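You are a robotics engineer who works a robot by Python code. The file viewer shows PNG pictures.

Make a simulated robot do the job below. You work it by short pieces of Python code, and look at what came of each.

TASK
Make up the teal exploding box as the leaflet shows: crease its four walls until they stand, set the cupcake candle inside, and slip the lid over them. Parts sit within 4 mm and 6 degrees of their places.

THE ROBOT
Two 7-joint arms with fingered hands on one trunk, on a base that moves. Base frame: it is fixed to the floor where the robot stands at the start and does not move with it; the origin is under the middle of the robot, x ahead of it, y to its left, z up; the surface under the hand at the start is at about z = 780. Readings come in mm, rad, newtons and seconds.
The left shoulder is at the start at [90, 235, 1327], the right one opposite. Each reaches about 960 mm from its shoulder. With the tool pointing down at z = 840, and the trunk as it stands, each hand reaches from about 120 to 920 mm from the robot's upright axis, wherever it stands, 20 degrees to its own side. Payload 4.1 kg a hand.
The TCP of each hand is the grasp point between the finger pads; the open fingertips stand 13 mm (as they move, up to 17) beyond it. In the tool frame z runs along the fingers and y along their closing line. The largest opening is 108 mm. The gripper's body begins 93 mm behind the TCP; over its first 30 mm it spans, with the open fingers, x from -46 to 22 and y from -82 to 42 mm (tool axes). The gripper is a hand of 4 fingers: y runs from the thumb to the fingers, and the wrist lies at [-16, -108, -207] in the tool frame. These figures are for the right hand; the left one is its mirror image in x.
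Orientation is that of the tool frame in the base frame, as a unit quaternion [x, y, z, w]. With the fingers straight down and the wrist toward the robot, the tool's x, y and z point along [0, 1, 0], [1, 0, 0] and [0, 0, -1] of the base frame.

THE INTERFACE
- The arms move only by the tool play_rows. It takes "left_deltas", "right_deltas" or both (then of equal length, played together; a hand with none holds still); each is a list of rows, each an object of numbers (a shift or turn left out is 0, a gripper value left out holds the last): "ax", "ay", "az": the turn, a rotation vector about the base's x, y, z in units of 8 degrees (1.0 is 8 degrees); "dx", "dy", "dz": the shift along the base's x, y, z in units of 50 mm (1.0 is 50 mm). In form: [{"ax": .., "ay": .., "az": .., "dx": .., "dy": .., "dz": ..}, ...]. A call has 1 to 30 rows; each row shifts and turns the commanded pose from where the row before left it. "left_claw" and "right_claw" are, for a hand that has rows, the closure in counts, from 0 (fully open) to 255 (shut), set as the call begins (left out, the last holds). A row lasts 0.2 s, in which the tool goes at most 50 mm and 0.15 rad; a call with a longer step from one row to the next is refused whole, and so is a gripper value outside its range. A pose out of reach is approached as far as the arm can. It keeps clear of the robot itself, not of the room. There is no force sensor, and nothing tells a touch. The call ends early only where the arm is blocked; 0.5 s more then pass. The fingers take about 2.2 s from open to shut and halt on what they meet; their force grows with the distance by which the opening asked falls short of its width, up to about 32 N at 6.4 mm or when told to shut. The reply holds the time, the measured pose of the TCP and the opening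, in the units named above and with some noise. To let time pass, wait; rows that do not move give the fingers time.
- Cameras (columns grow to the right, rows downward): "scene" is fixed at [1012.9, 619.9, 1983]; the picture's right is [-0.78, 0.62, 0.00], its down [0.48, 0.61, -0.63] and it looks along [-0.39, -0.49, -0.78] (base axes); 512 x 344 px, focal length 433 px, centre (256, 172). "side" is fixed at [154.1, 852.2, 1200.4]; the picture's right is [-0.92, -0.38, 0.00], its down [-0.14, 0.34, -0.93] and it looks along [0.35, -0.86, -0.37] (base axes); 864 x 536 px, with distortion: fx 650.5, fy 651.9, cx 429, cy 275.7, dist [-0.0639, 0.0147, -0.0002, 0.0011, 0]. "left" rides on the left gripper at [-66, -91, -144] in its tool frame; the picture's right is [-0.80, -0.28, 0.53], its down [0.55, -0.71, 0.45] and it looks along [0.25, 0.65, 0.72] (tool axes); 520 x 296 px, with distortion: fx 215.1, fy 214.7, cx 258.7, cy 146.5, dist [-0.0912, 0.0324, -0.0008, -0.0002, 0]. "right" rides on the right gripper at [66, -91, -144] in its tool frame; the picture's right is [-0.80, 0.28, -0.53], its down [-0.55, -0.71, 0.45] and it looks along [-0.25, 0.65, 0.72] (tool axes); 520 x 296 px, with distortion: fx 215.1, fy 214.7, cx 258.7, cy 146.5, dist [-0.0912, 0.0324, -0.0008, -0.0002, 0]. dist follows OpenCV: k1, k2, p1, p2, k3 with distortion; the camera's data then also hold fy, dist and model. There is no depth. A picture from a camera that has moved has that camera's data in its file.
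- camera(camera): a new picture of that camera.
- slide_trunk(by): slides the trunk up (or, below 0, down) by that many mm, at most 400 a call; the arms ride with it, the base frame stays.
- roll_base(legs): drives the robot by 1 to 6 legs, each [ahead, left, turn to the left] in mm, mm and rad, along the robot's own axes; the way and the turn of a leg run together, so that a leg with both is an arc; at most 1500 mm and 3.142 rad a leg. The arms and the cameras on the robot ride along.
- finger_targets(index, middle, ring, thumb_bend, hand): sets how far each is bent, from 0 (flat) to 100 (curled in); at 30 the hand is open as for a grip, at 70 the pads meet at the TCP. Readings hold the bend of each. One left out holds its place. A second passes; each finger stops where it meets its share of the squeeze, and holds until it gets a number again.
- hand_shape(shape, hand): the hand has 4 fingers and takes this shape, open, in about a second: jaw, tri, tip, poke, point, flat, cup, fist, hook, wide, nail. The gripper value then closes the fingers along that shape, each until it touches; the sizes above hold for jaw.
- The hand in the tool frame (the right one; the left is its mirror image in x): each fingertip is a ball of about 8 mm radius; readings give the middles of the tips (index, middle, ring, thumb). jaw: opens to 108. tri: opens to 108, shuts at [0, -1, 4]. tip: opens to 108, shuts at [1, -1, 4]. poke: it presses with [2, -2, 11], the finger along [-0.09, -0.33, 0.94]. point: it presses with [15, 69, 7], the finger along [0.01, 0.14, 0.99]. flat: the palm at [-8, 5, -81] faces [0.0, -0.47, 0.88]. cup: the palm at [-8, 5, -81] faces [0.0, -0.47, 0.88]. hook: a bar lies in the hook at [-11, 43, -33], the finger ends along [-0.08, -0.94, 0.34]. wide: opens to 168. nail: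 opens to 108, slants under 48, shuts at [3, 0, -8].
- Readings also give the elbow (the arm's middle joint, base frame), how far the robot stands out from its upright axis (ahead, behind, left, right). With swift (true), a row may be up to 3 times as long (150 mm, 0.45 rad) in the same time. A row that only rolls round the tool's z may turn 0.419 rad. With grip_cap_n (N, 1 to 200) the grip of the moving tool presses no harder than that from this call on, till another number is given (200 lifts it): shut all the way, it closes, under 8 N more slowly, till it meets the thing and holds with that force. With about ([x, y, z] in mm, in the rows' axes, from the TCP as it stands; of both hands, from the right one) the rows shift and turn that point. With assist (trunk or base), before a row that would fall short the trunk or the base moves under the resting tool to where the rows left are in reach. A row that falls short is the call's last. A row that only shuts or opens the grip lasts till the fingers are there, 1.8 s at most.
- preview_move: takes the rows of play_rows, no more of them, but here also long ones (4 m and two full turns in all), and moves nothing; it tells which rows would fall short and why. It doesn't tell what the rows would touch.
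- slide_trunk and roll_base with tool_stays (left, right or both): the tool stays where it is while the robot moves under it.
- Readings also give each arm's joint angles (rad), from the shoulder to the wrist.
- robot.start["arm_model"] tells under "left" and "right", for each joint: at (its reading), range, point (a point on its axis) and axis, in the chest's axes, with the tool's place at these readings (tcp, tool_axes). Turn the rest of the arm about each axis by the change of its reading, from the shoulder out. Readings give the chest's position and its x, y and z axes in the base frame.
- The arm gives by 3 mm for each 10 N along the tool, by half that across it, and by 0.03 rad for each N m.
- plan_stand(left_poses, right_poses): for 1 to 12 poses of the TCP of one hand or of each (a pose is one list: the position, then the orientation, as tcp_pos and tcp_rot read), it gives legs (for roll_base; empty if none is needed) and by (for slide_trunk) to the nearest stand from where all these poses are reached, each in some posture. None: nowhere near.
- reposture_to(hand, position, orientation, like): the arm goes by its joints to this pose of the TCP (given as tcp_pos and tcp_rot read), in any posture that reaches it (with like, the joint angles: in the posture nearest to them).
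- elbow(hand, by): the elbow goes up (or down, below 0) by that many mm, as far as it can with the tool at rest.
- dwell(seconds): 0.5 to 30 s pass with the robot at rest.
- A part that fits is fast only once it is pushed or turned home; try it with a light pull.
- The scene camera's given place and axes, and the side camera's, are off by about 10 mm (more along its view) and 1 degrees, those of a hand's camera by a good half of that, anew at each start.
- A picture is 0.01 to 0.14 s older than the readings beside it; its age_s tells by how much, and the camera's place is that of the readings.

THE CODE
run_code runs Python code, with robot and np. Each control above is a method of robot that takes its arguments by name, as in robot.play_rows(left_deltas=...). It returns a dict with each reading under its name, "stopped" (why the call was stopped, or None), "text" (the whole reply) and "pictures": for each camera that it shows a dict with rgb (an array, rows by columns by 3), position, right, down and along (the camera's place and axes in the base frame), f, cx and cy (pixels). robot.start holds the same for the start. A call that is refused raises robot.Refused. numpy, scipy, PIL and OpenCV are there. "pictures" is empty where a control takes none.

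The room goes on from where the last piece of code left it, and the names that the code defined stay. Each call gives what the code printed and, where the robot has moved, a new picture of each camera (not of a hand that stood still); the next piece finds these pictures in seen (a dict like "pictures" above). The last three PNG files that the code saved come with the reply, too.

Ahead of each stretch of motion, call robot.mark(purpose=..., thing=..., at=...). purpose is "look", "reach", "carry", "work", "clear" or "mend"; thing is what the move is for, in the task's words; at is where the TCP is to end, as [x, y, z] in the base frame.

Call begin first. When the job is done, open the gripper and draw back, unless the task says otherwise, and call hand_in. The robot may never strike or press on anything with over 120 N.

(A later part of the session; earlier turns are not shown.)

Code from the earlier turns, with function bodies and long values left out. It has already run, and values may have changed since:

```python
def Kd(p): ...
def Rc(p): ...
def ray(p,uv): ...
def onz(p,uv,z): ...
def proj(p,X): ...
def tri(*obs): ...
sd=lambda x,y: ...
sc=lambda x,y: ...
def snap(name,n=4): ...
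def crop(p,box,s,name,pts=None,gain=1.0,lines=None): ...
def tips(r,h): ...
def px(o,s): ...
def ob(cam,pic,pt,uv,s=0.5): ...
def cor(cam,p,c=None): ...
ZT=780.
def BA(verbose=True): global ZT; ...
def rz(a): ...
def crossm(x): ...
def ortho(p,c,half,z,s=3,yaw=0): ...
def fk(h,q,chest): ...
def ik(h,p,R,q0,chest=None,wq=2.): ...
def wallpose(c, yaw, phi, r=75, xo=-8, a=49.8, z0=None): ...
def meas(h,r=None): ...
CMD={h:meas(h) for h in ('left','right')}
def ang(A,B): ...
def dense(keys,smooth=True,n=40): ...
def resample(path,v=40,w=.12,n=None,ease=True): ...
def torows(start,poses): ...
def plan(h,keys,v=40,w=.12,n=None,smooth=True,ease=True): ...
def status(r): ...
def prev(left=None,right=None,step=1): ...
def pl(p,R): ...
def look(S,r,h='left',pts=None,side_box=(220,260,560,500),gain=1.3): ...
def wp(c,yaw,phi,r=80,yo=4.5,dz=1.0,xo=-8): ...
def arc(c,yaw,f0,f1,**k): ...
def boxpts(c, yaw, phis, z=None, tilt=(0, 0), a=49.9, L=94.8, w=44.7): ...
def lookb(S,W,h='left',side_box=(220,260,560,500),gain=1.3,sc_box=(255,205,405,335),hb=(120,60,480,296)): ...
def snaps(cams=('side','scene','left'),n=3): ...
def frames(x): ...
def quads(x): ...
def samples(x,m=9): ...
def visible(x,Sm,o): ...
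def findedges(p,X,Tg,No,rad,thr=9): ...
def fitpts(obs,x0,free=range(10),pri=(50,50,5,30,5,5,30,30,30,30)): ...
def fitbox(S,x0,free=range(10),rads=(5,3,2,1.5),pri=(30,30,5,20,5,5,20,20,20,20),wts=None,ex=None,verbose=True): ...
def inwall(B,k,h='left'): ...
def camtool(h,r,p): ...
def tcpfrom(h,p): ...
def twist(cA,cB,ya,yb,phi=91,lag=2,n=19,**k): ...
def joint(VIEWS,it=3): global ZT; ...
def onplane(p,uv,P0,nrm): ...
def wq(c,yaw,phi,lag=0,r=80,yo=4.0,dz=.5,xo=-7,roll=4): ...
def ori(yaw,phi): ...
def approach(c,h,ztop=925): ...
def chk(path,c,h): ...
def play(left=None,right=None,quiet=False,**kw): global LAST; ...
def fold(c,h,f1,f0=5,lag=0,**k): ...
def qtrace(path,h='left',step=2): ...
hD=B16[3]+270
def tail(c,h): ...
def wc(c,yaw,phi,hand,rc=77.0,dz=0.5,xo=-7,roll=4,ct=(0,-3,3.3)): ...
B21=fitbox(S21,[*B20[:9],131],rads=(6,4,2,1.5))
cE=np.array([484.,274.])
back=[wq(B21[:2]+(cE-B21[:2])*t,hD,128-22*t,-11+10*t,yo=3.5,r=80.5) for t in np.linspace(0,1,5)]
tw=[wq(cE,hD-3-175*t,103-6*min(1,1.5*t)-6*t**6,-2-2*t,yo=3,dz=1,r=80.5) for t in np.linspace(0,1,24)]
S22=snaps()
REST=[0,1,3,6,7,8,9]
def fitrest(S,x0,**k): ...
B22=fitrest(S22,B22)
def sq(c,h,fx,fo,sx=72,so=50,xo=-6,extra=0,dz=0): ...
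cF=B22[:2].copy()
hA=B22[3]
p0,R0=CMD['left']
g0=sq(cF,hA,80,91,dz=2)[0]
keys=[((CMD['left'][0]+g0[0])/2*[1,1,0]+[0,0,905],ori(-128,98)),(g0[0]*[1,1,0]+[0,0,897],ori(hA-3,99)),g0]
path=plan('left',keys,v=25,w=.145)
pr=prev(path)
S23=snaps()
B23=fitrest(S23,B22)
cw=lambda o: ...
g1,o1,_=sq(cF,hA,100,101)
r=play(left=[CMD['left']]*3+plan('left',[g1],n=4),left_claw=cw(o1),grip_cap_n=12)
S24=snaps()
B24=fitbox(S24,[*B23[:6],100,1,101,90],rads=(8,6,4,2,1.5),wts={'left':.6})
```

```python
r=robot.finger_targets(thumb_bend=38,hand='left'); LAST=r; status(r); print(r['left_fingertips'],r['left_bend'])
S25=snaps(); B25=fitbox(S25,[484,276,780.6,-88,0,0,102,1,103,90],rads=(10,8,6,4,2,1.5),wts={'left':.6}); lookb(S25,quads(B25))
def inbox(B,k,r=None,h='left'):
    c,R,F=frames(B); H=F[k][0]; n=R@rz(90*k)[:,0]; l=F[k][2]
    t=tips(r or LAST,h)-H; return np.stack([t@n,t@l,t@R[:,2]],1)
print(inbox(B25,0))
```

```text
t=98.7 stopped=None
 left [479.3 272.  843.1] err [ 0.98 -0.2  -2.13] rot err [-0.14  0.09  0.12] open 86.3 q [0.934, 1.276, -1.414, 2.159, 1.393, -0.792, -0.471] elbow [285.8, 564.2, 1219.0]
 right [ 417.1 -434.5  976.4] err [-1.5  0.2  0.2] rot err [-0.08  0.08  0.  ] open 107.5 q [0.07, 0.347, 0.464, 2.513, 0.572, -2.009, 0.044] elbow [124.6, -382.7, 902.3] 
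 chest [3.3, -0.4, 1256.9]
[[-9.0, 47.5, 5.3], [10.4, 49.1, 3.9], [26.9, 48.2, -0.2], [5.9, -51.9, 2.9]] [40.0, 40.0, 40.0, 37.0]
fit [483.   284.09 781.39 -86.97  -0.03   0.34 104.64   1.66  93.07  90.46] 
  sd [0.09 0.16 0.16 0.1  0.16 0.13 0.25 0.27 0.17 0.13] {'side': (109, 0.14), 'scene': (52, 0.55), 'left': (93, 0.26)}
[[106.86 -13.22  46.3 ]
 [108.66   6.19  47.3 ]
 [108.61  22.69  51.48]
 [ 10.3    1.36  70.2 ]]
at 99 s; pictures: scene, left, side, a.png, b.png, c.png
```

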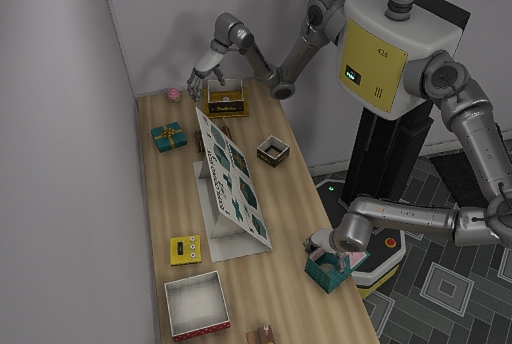

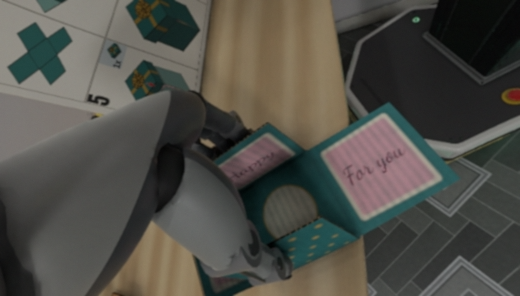

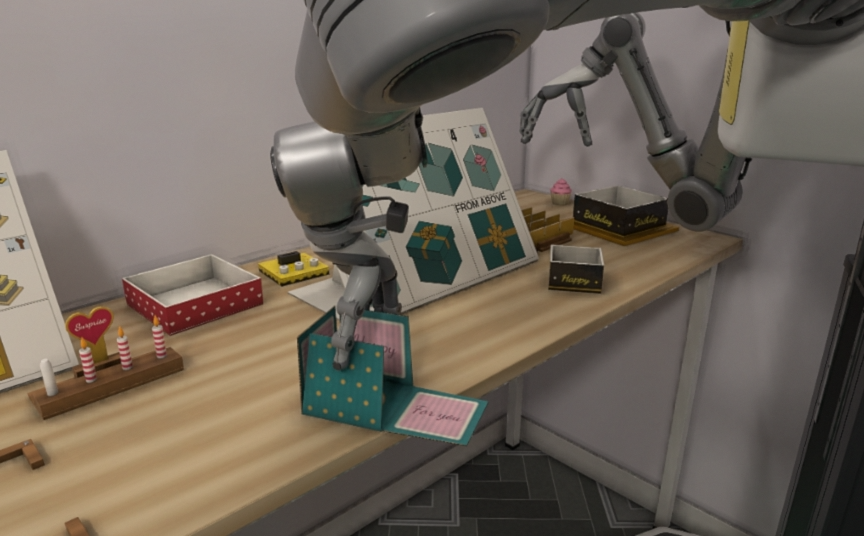

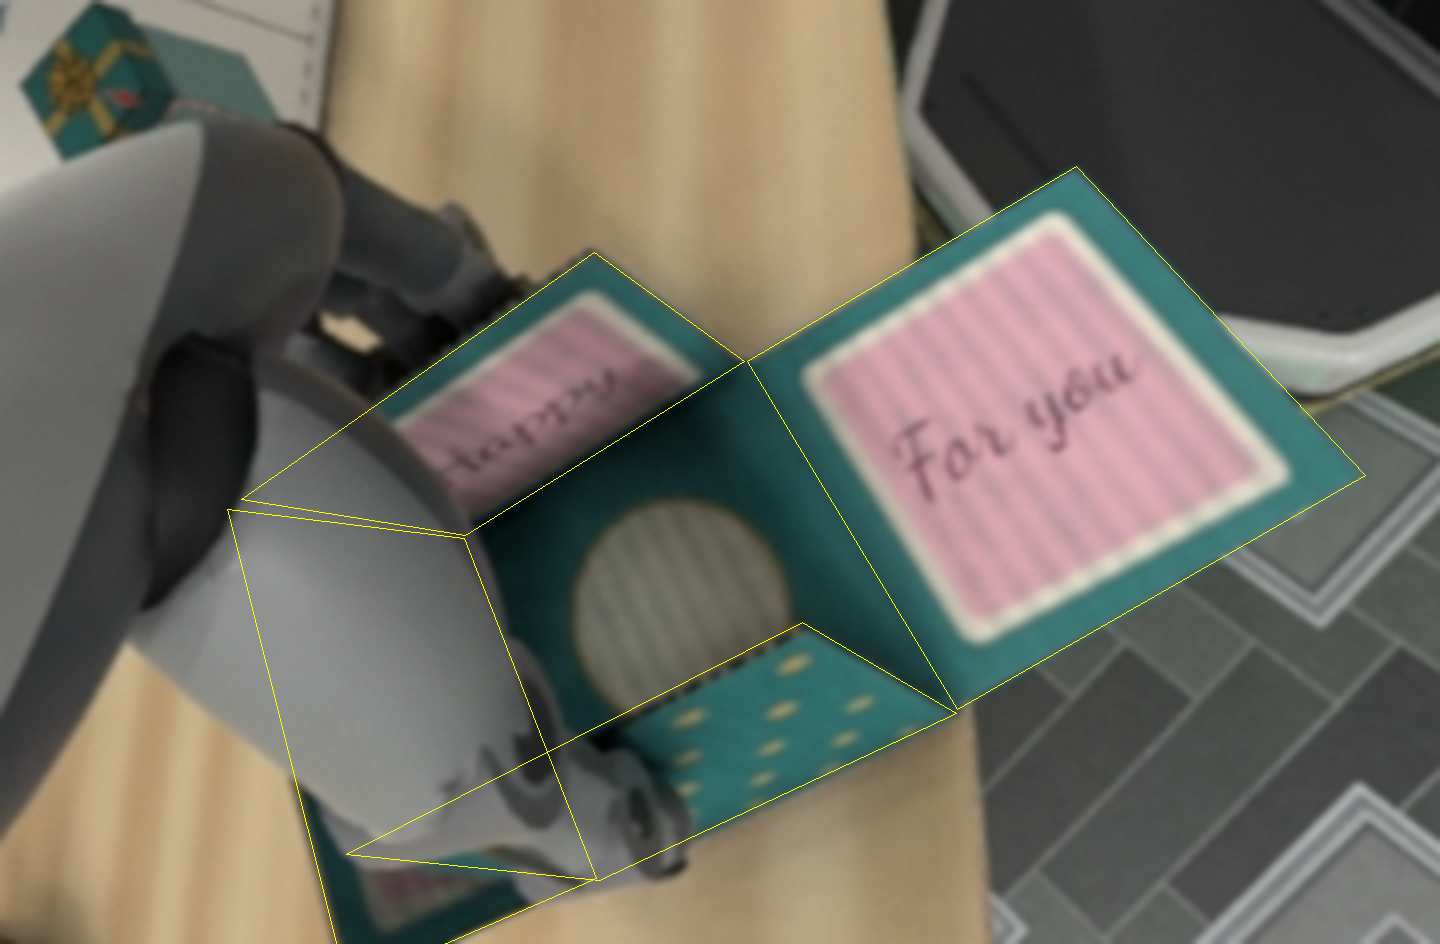

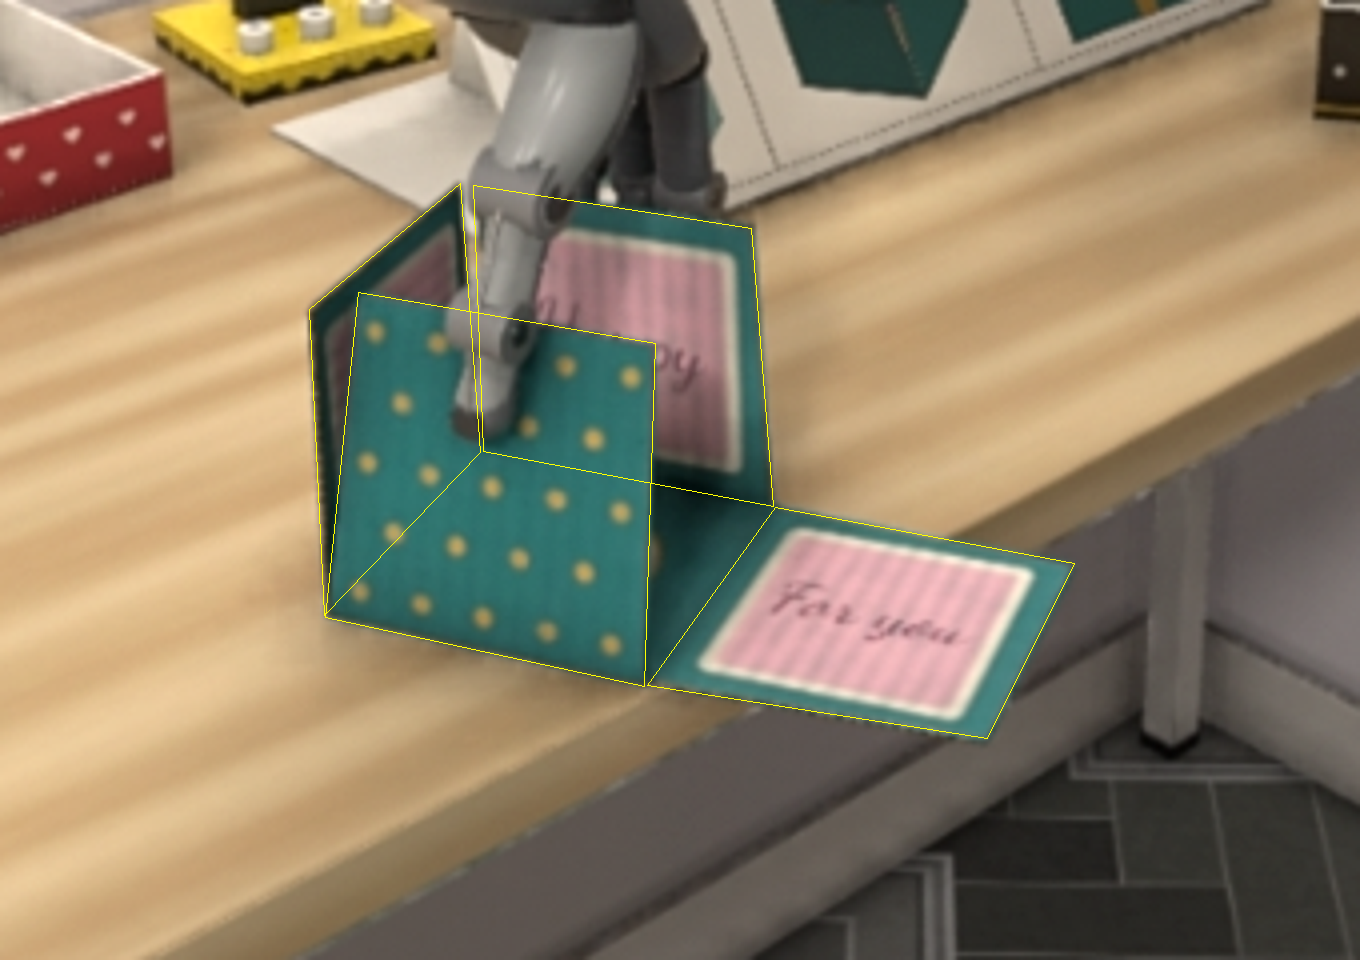

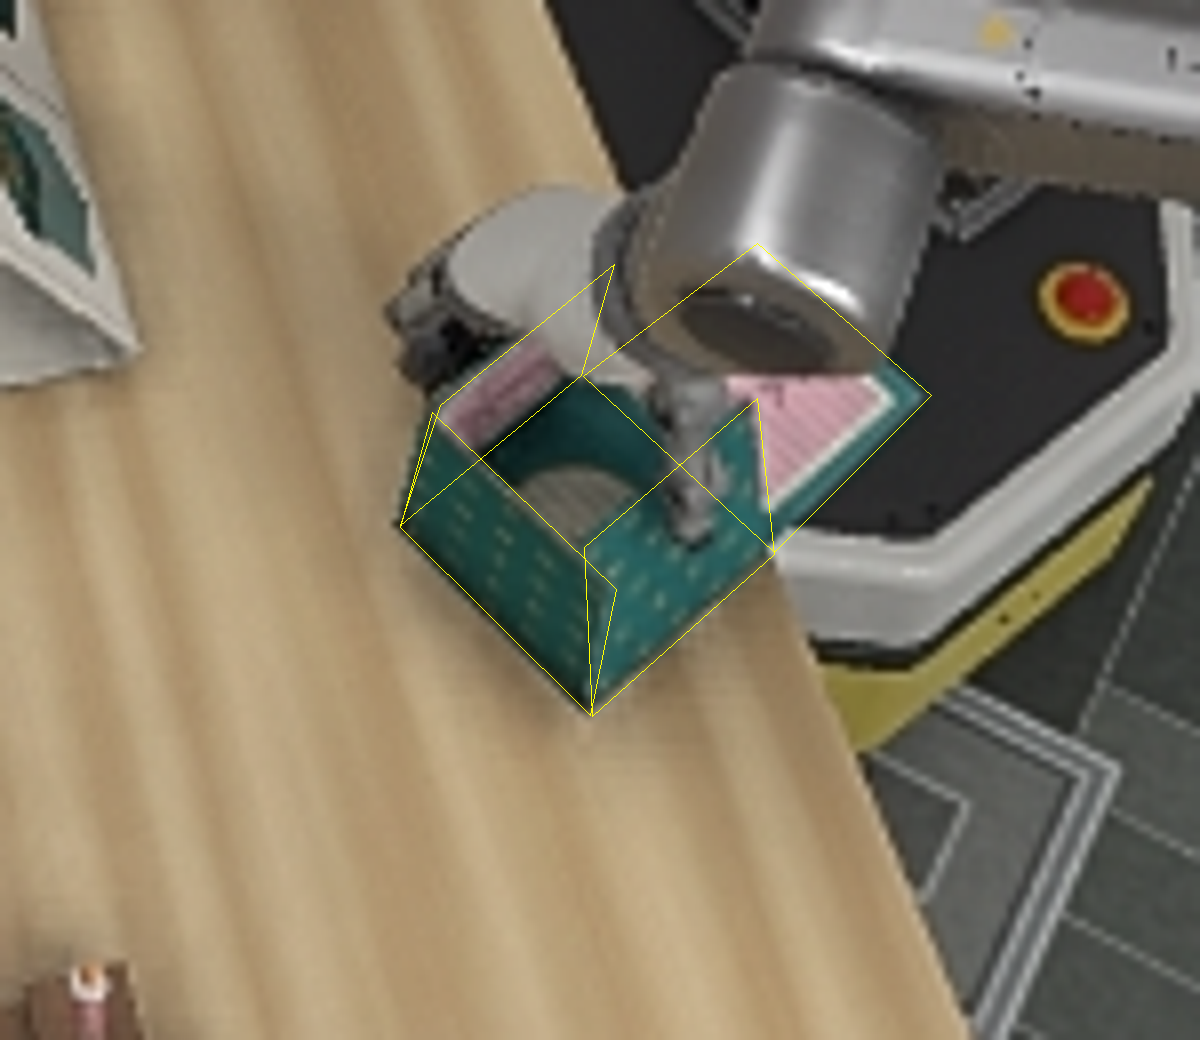

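```python
def thumb_at(fx,s): a=np.radians(fx); return np.array([-s*np.cos(a)-7.8*np.sin(a),s*np.sin(a)-7.8*np.cos(a)])
def thumbarc(h,f0,f1,s0,s1,n=8):
    p,R=CMD['left']; nn=rz(h)[:,0]; t0=thumb_at(f0,s0)
    return [(p+(d:=thumb_at(f0+(f1-f0)*t,s0+(s1-s0)*t)-t0)[0]*nn+[0,0,d[1]],R) for t in np.linspace(0,1,n+1)[1:]]
r=play(left=plan('left',thumbarc(-87,104.6,127,70.5,69.3),v=5,smooth=False)); print(r['left_fingertips'],r['left_bend'])
S26=snaps(); B26=fitbox(S26,[483,283,780.8,-87,0,0,125,1,91,90.4],rads=(10,8,6,4,2,1.5),wts={'left':.6}); lookb(S26,quads(B26)); print(inbox(B26,0))
```

```text
t=100.5 stopped=None
 left [479.7 245.7 835. ] err [ 0.06 -1.28 -0.08] rot err [-0.14  0.09  0.12] open 86.0 q [0.948, 1.218, -1.445, 2.157, 1.323, -0.789, -0.389] elbow [299.9, 551.5, 1209.1]
 right [ 417.1 -434.7  976.3] err [-1.5  0.   0.1] rot err [-0.08  0.08  0.  ] open 107.5 q [0.072, 0.349, 0.464, 2.515, 0.574, -2.012, 0.045] elbow [127.9, -383.8, 903.2] 
 chest [2.9, 1.5, 1254.8]
[[-9.0, 47.5, 5.3], [10.4, 49.1, 3.9], [26.9, 48.2, -0.2], [6.0, -51.3, 2.4]] [40.0, 40.0, 40.0, 37.0]
fit [484.49 279.01 779.21 -89.11   0.47  -3.01 126.3    1.24  75.46  89.79] 
  sd [0.15 0.48 0.31 0.41 0.33 0.35 0.6  0.55 0.44 0.25] {'side': (38, 0.21), 'scene': (26, 0.36), 'left': (33, 0.71)}
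[[130.78 -12.16  35.97]
 [131.9    7.31  36.73]
 [131.47  23.84  40.79]
 [ 36.01  -0.84  65.71]]
at 101 s; pictures: scene, left, side, a.png, b.png, c.png
```

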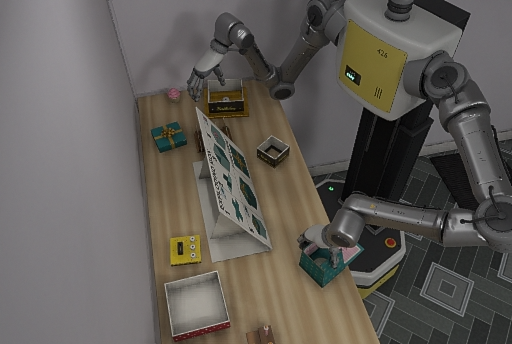

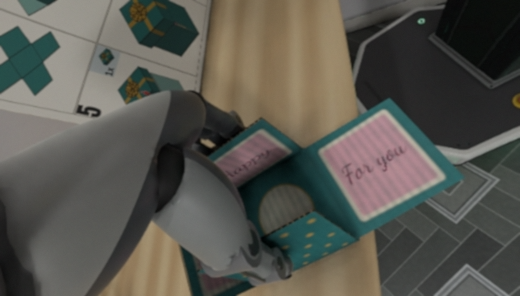

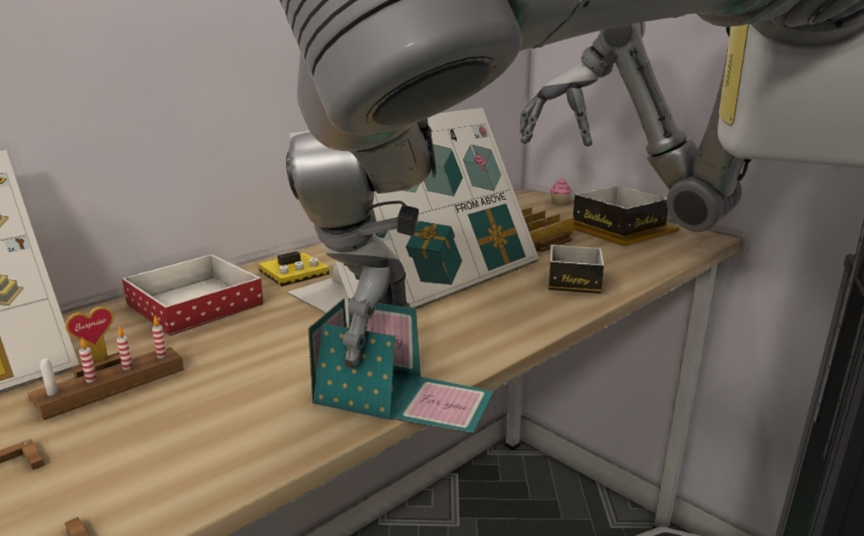

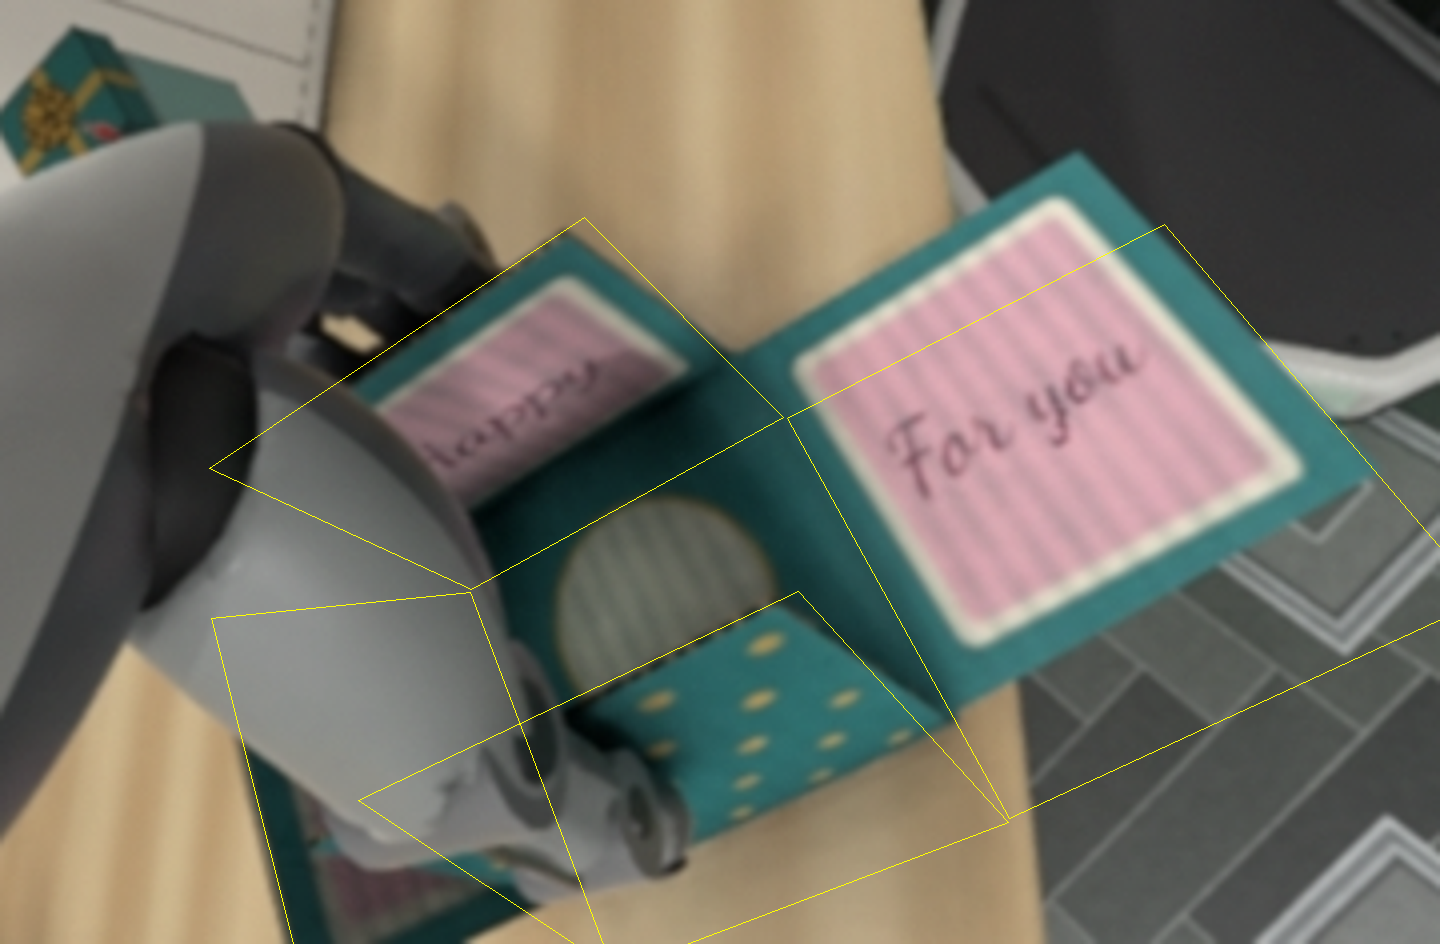

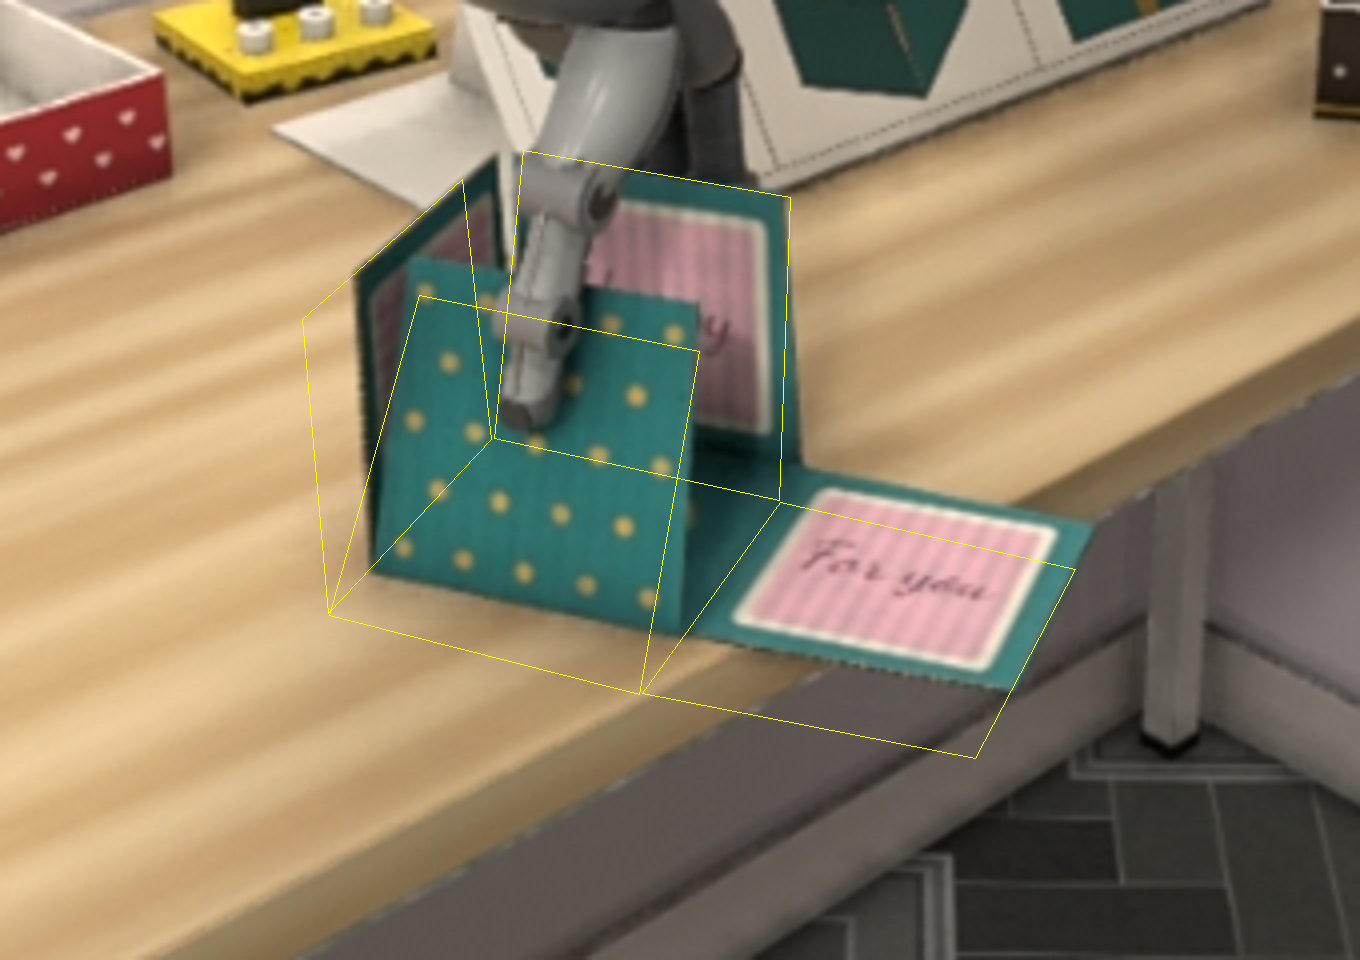

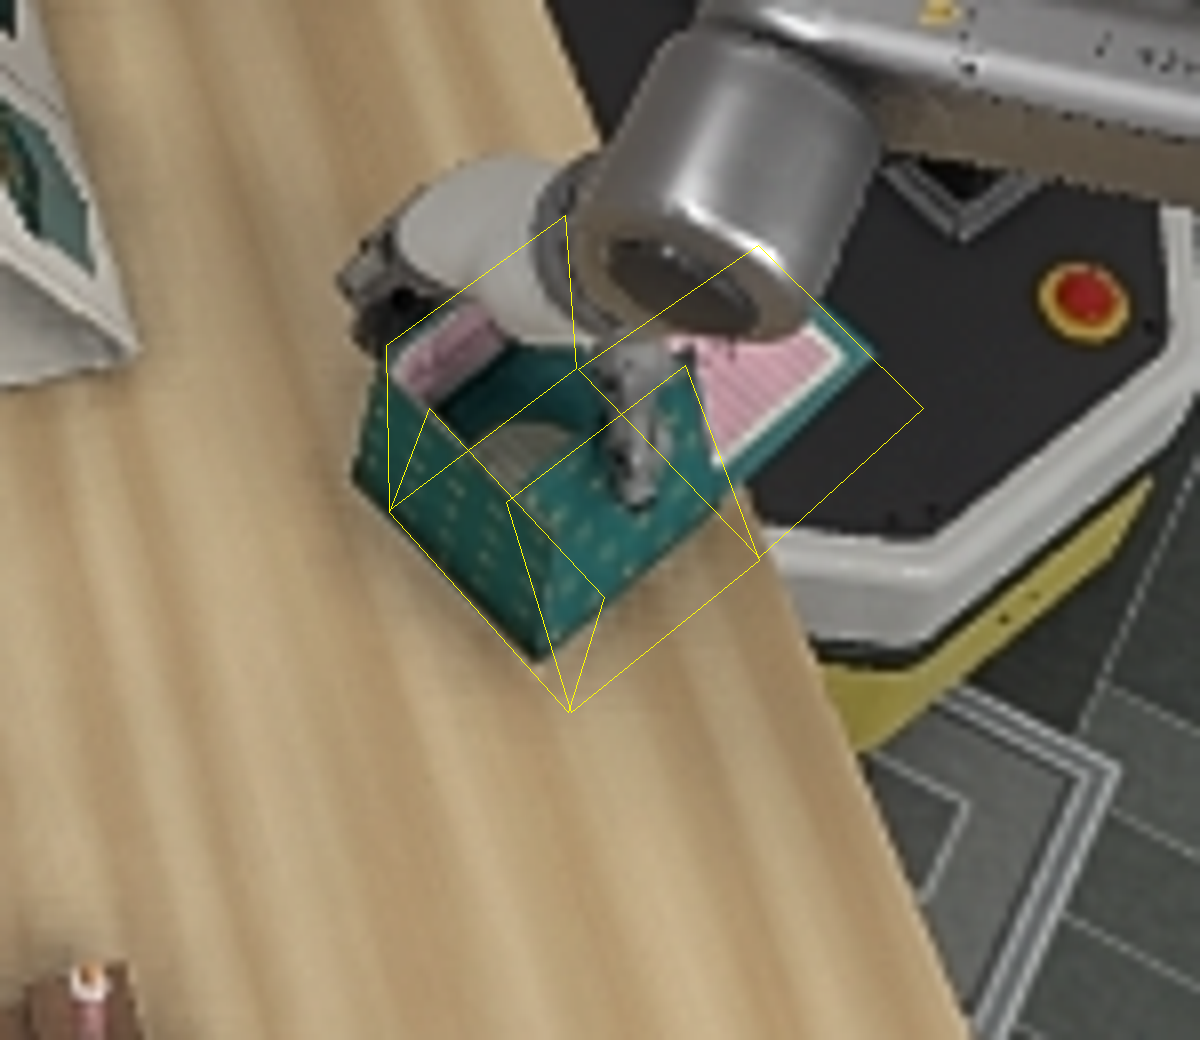

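```python
B26=fitbox(S26,[484,259,780.8,-87,0,0,106,1,93,90.4],rads=(8,6,4,2,1.5),wts={'left':.6}); lookb(S26,quads(B26)); print(inbox(B26,0))
```

```text
fit [484.79 258.52 780.47 -86.83  -0.21   0.29 107.62   0.75  93.06  90.43] 
  sd [0.13 0.15 0.16 0.11 0.2  0.14 0.21 0.33 0.18 0.15] {'side': (101, 0.21), 'scene': (50, 0.2), 'left': (92, 0.53)}
[[107.55 -14.9   39.03]
 [109.39   4.5   40.09]
 [109.38  20.99  44.32]
 [ 11.73  -0.07  63.41]]
at 101 s; pictures: a.png, b.png, c.png
```

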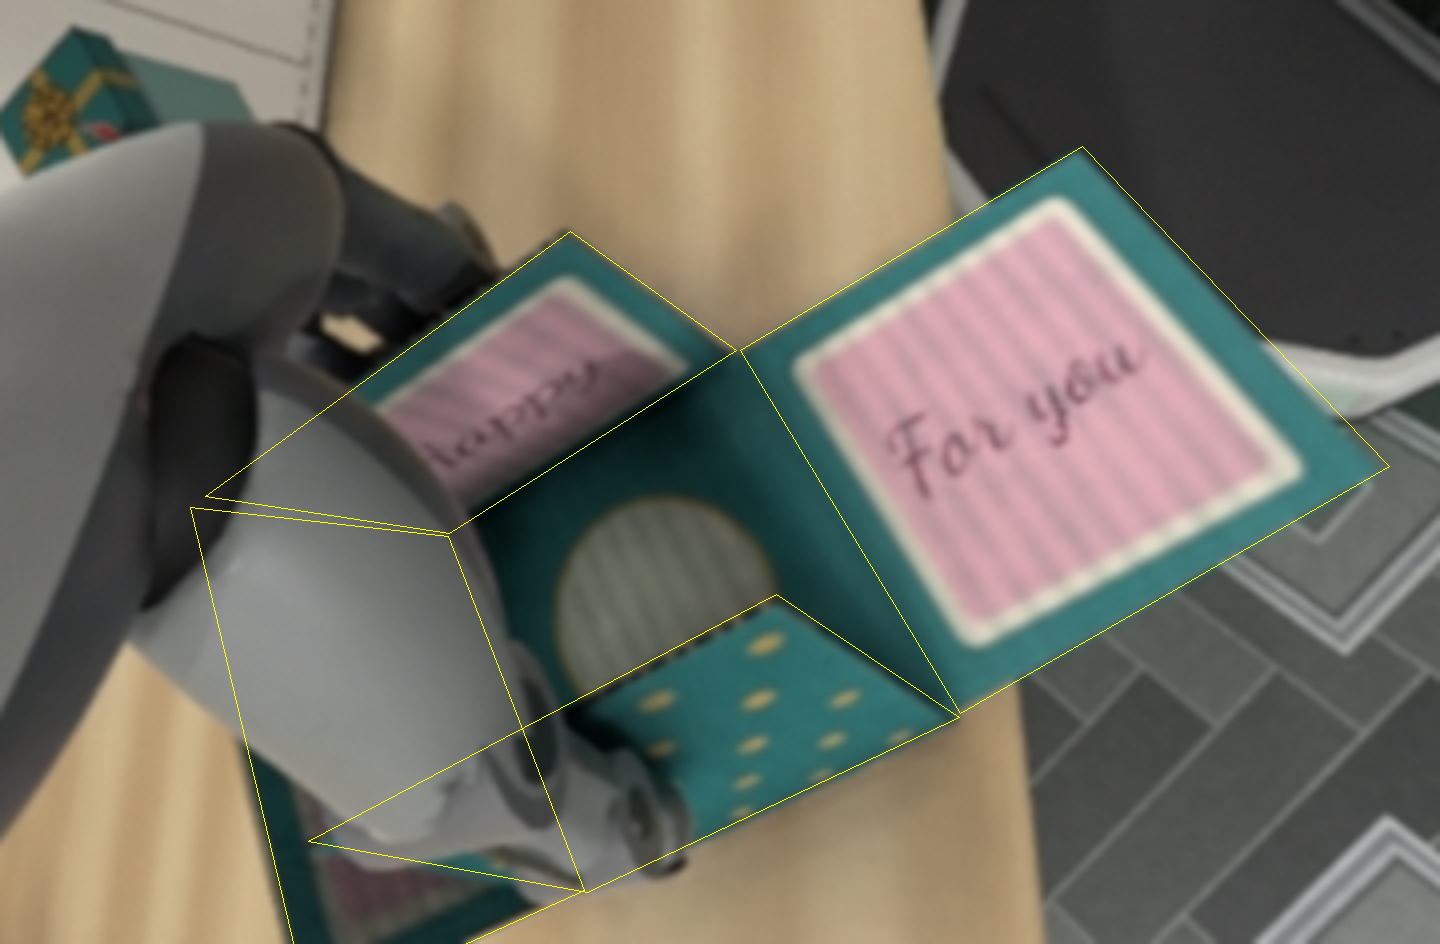

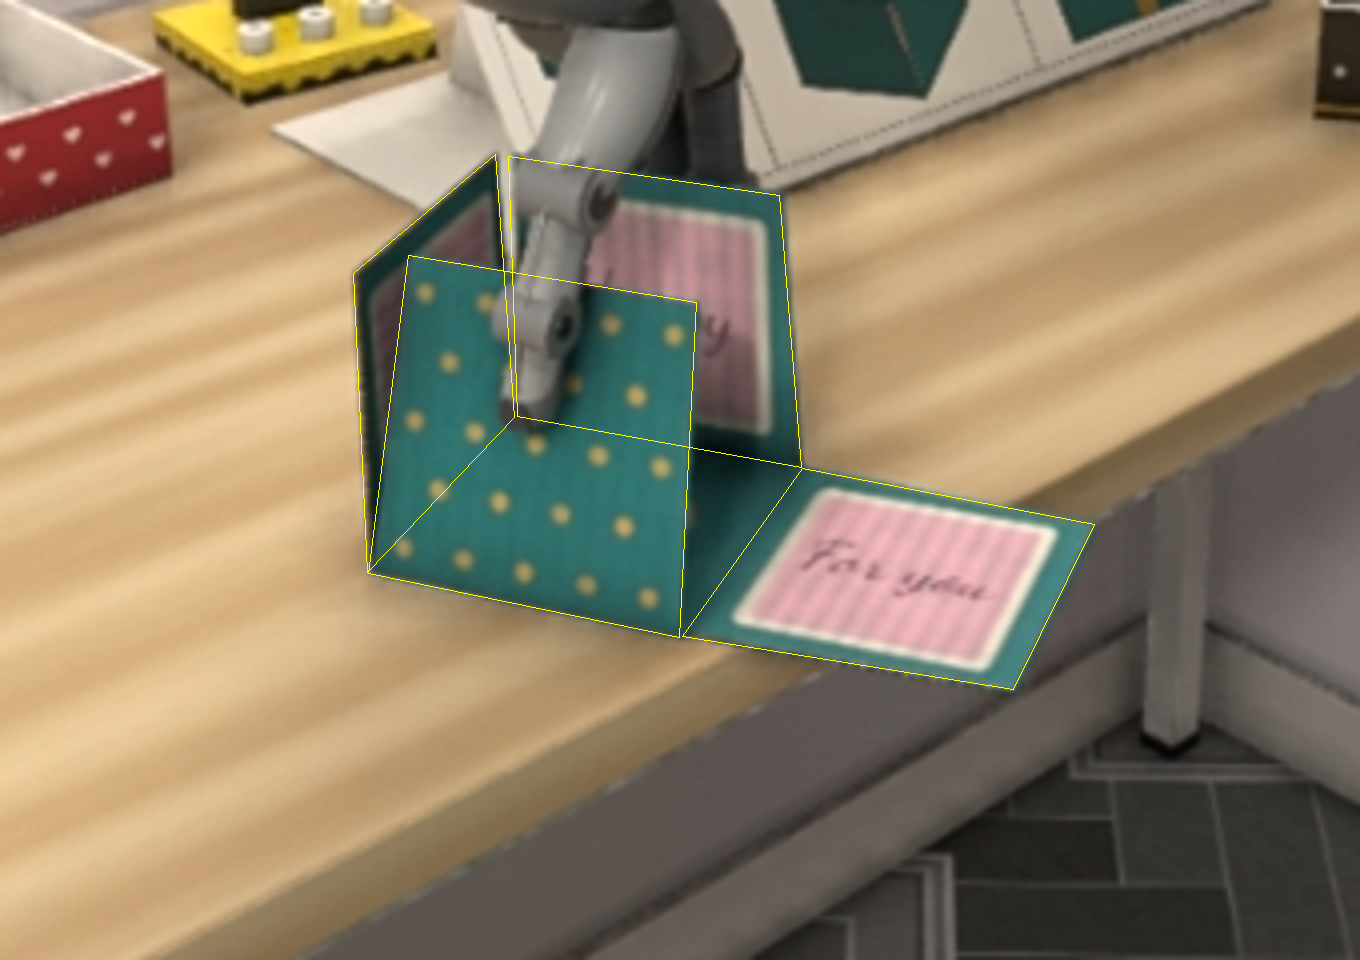

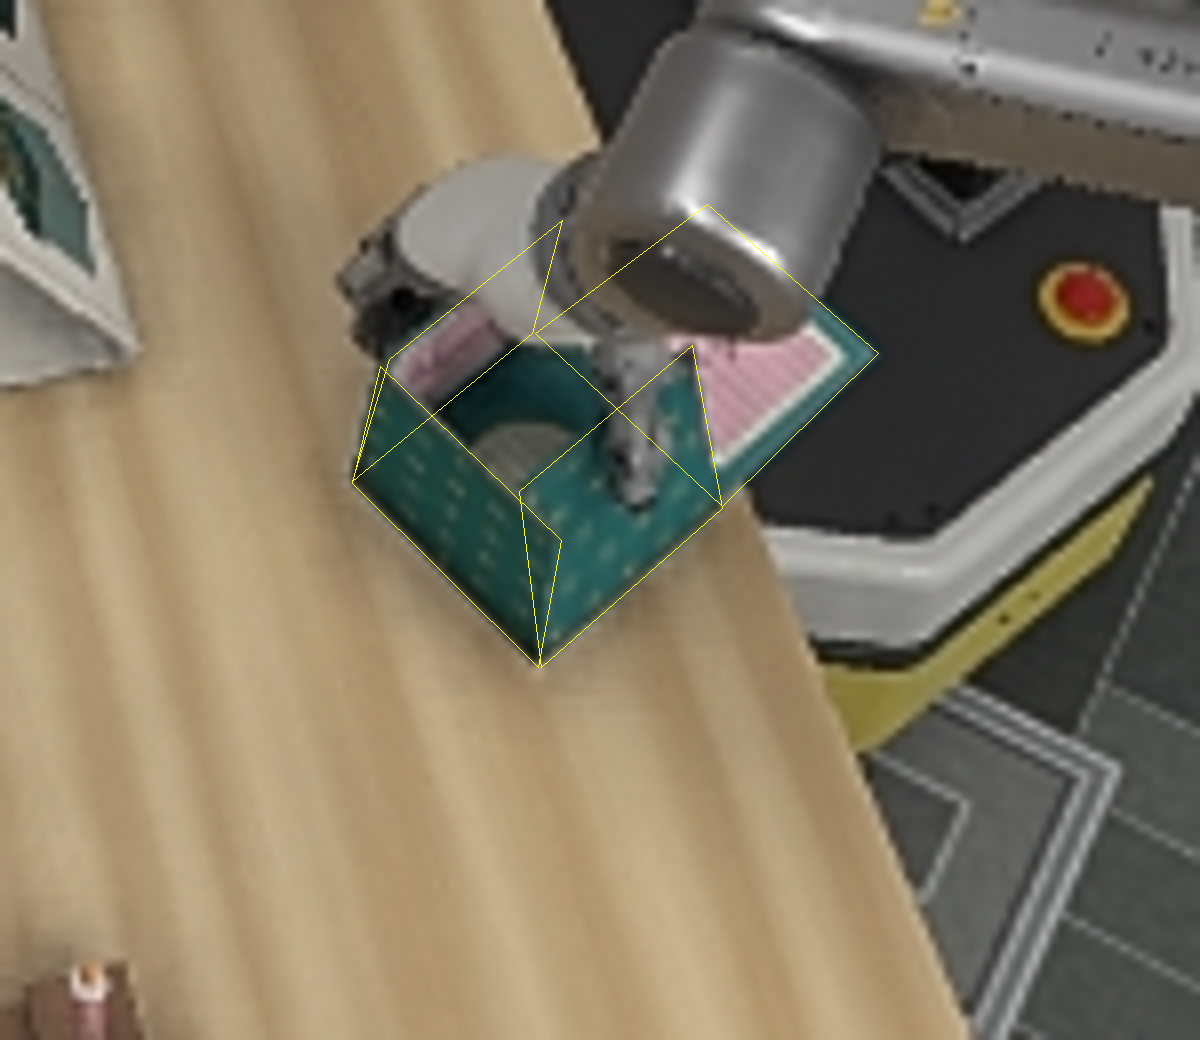

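```python
r=robot.finger_targets(thumb_bend=55,hand='left'); LAST=r; print(r['left_fingertips'],r['left_bend'])
S27=snaps()
def multifit(S,inits,**k):
    best=None
    for x0 in inits:
        B=fitbox(S,x0,verbose=False,**k); n=sum(len(v[0]) for v in fitbox.M.values())
        if best is None or n>best[0]: best=(n,B)
    k['rads']=(2,1.5); return fitbox(S,best[1],**k)
B27=multifit(S27,[[484.8,258.5-d,780.5,-87,0,0,126-d*.9,1,93+d*1.4,90.4] for d in (0,4,8)],rads=(6,4,2,1.5),wts={'left':.6}); lookb(S27,quads(B27)); print(inbox(B27,0))
```

```text
[[-9.7, 49.6, 5.3], [10.4, 49.1, 3.9], [26.9, 48.2, -0.2], [2.7, -29.8, 2.5]] [39.0, 40.0, 40.0, 48.0]
fit [482.41 246.7  782.17 -82.93   0.54   2.47 123.87   0.98 111.08  90.21] 
  sd [0.11 0.15 0.36 0.11 0.26 0.22 1.6  0.45 0.33 0.21] {'side': (66, 0.15), 'scene': (39, 0.24), 'left': (78, 0.31)}
[[ 95.33 -15.39  38.77]
 [ 96.44   4.69  40.07]
 [ 97.4   21.19  44.13]
 [ 18.75   2.32  55.71]]
at 103 s; pictures: scene, left, side, a.png, b.png, c.png
```

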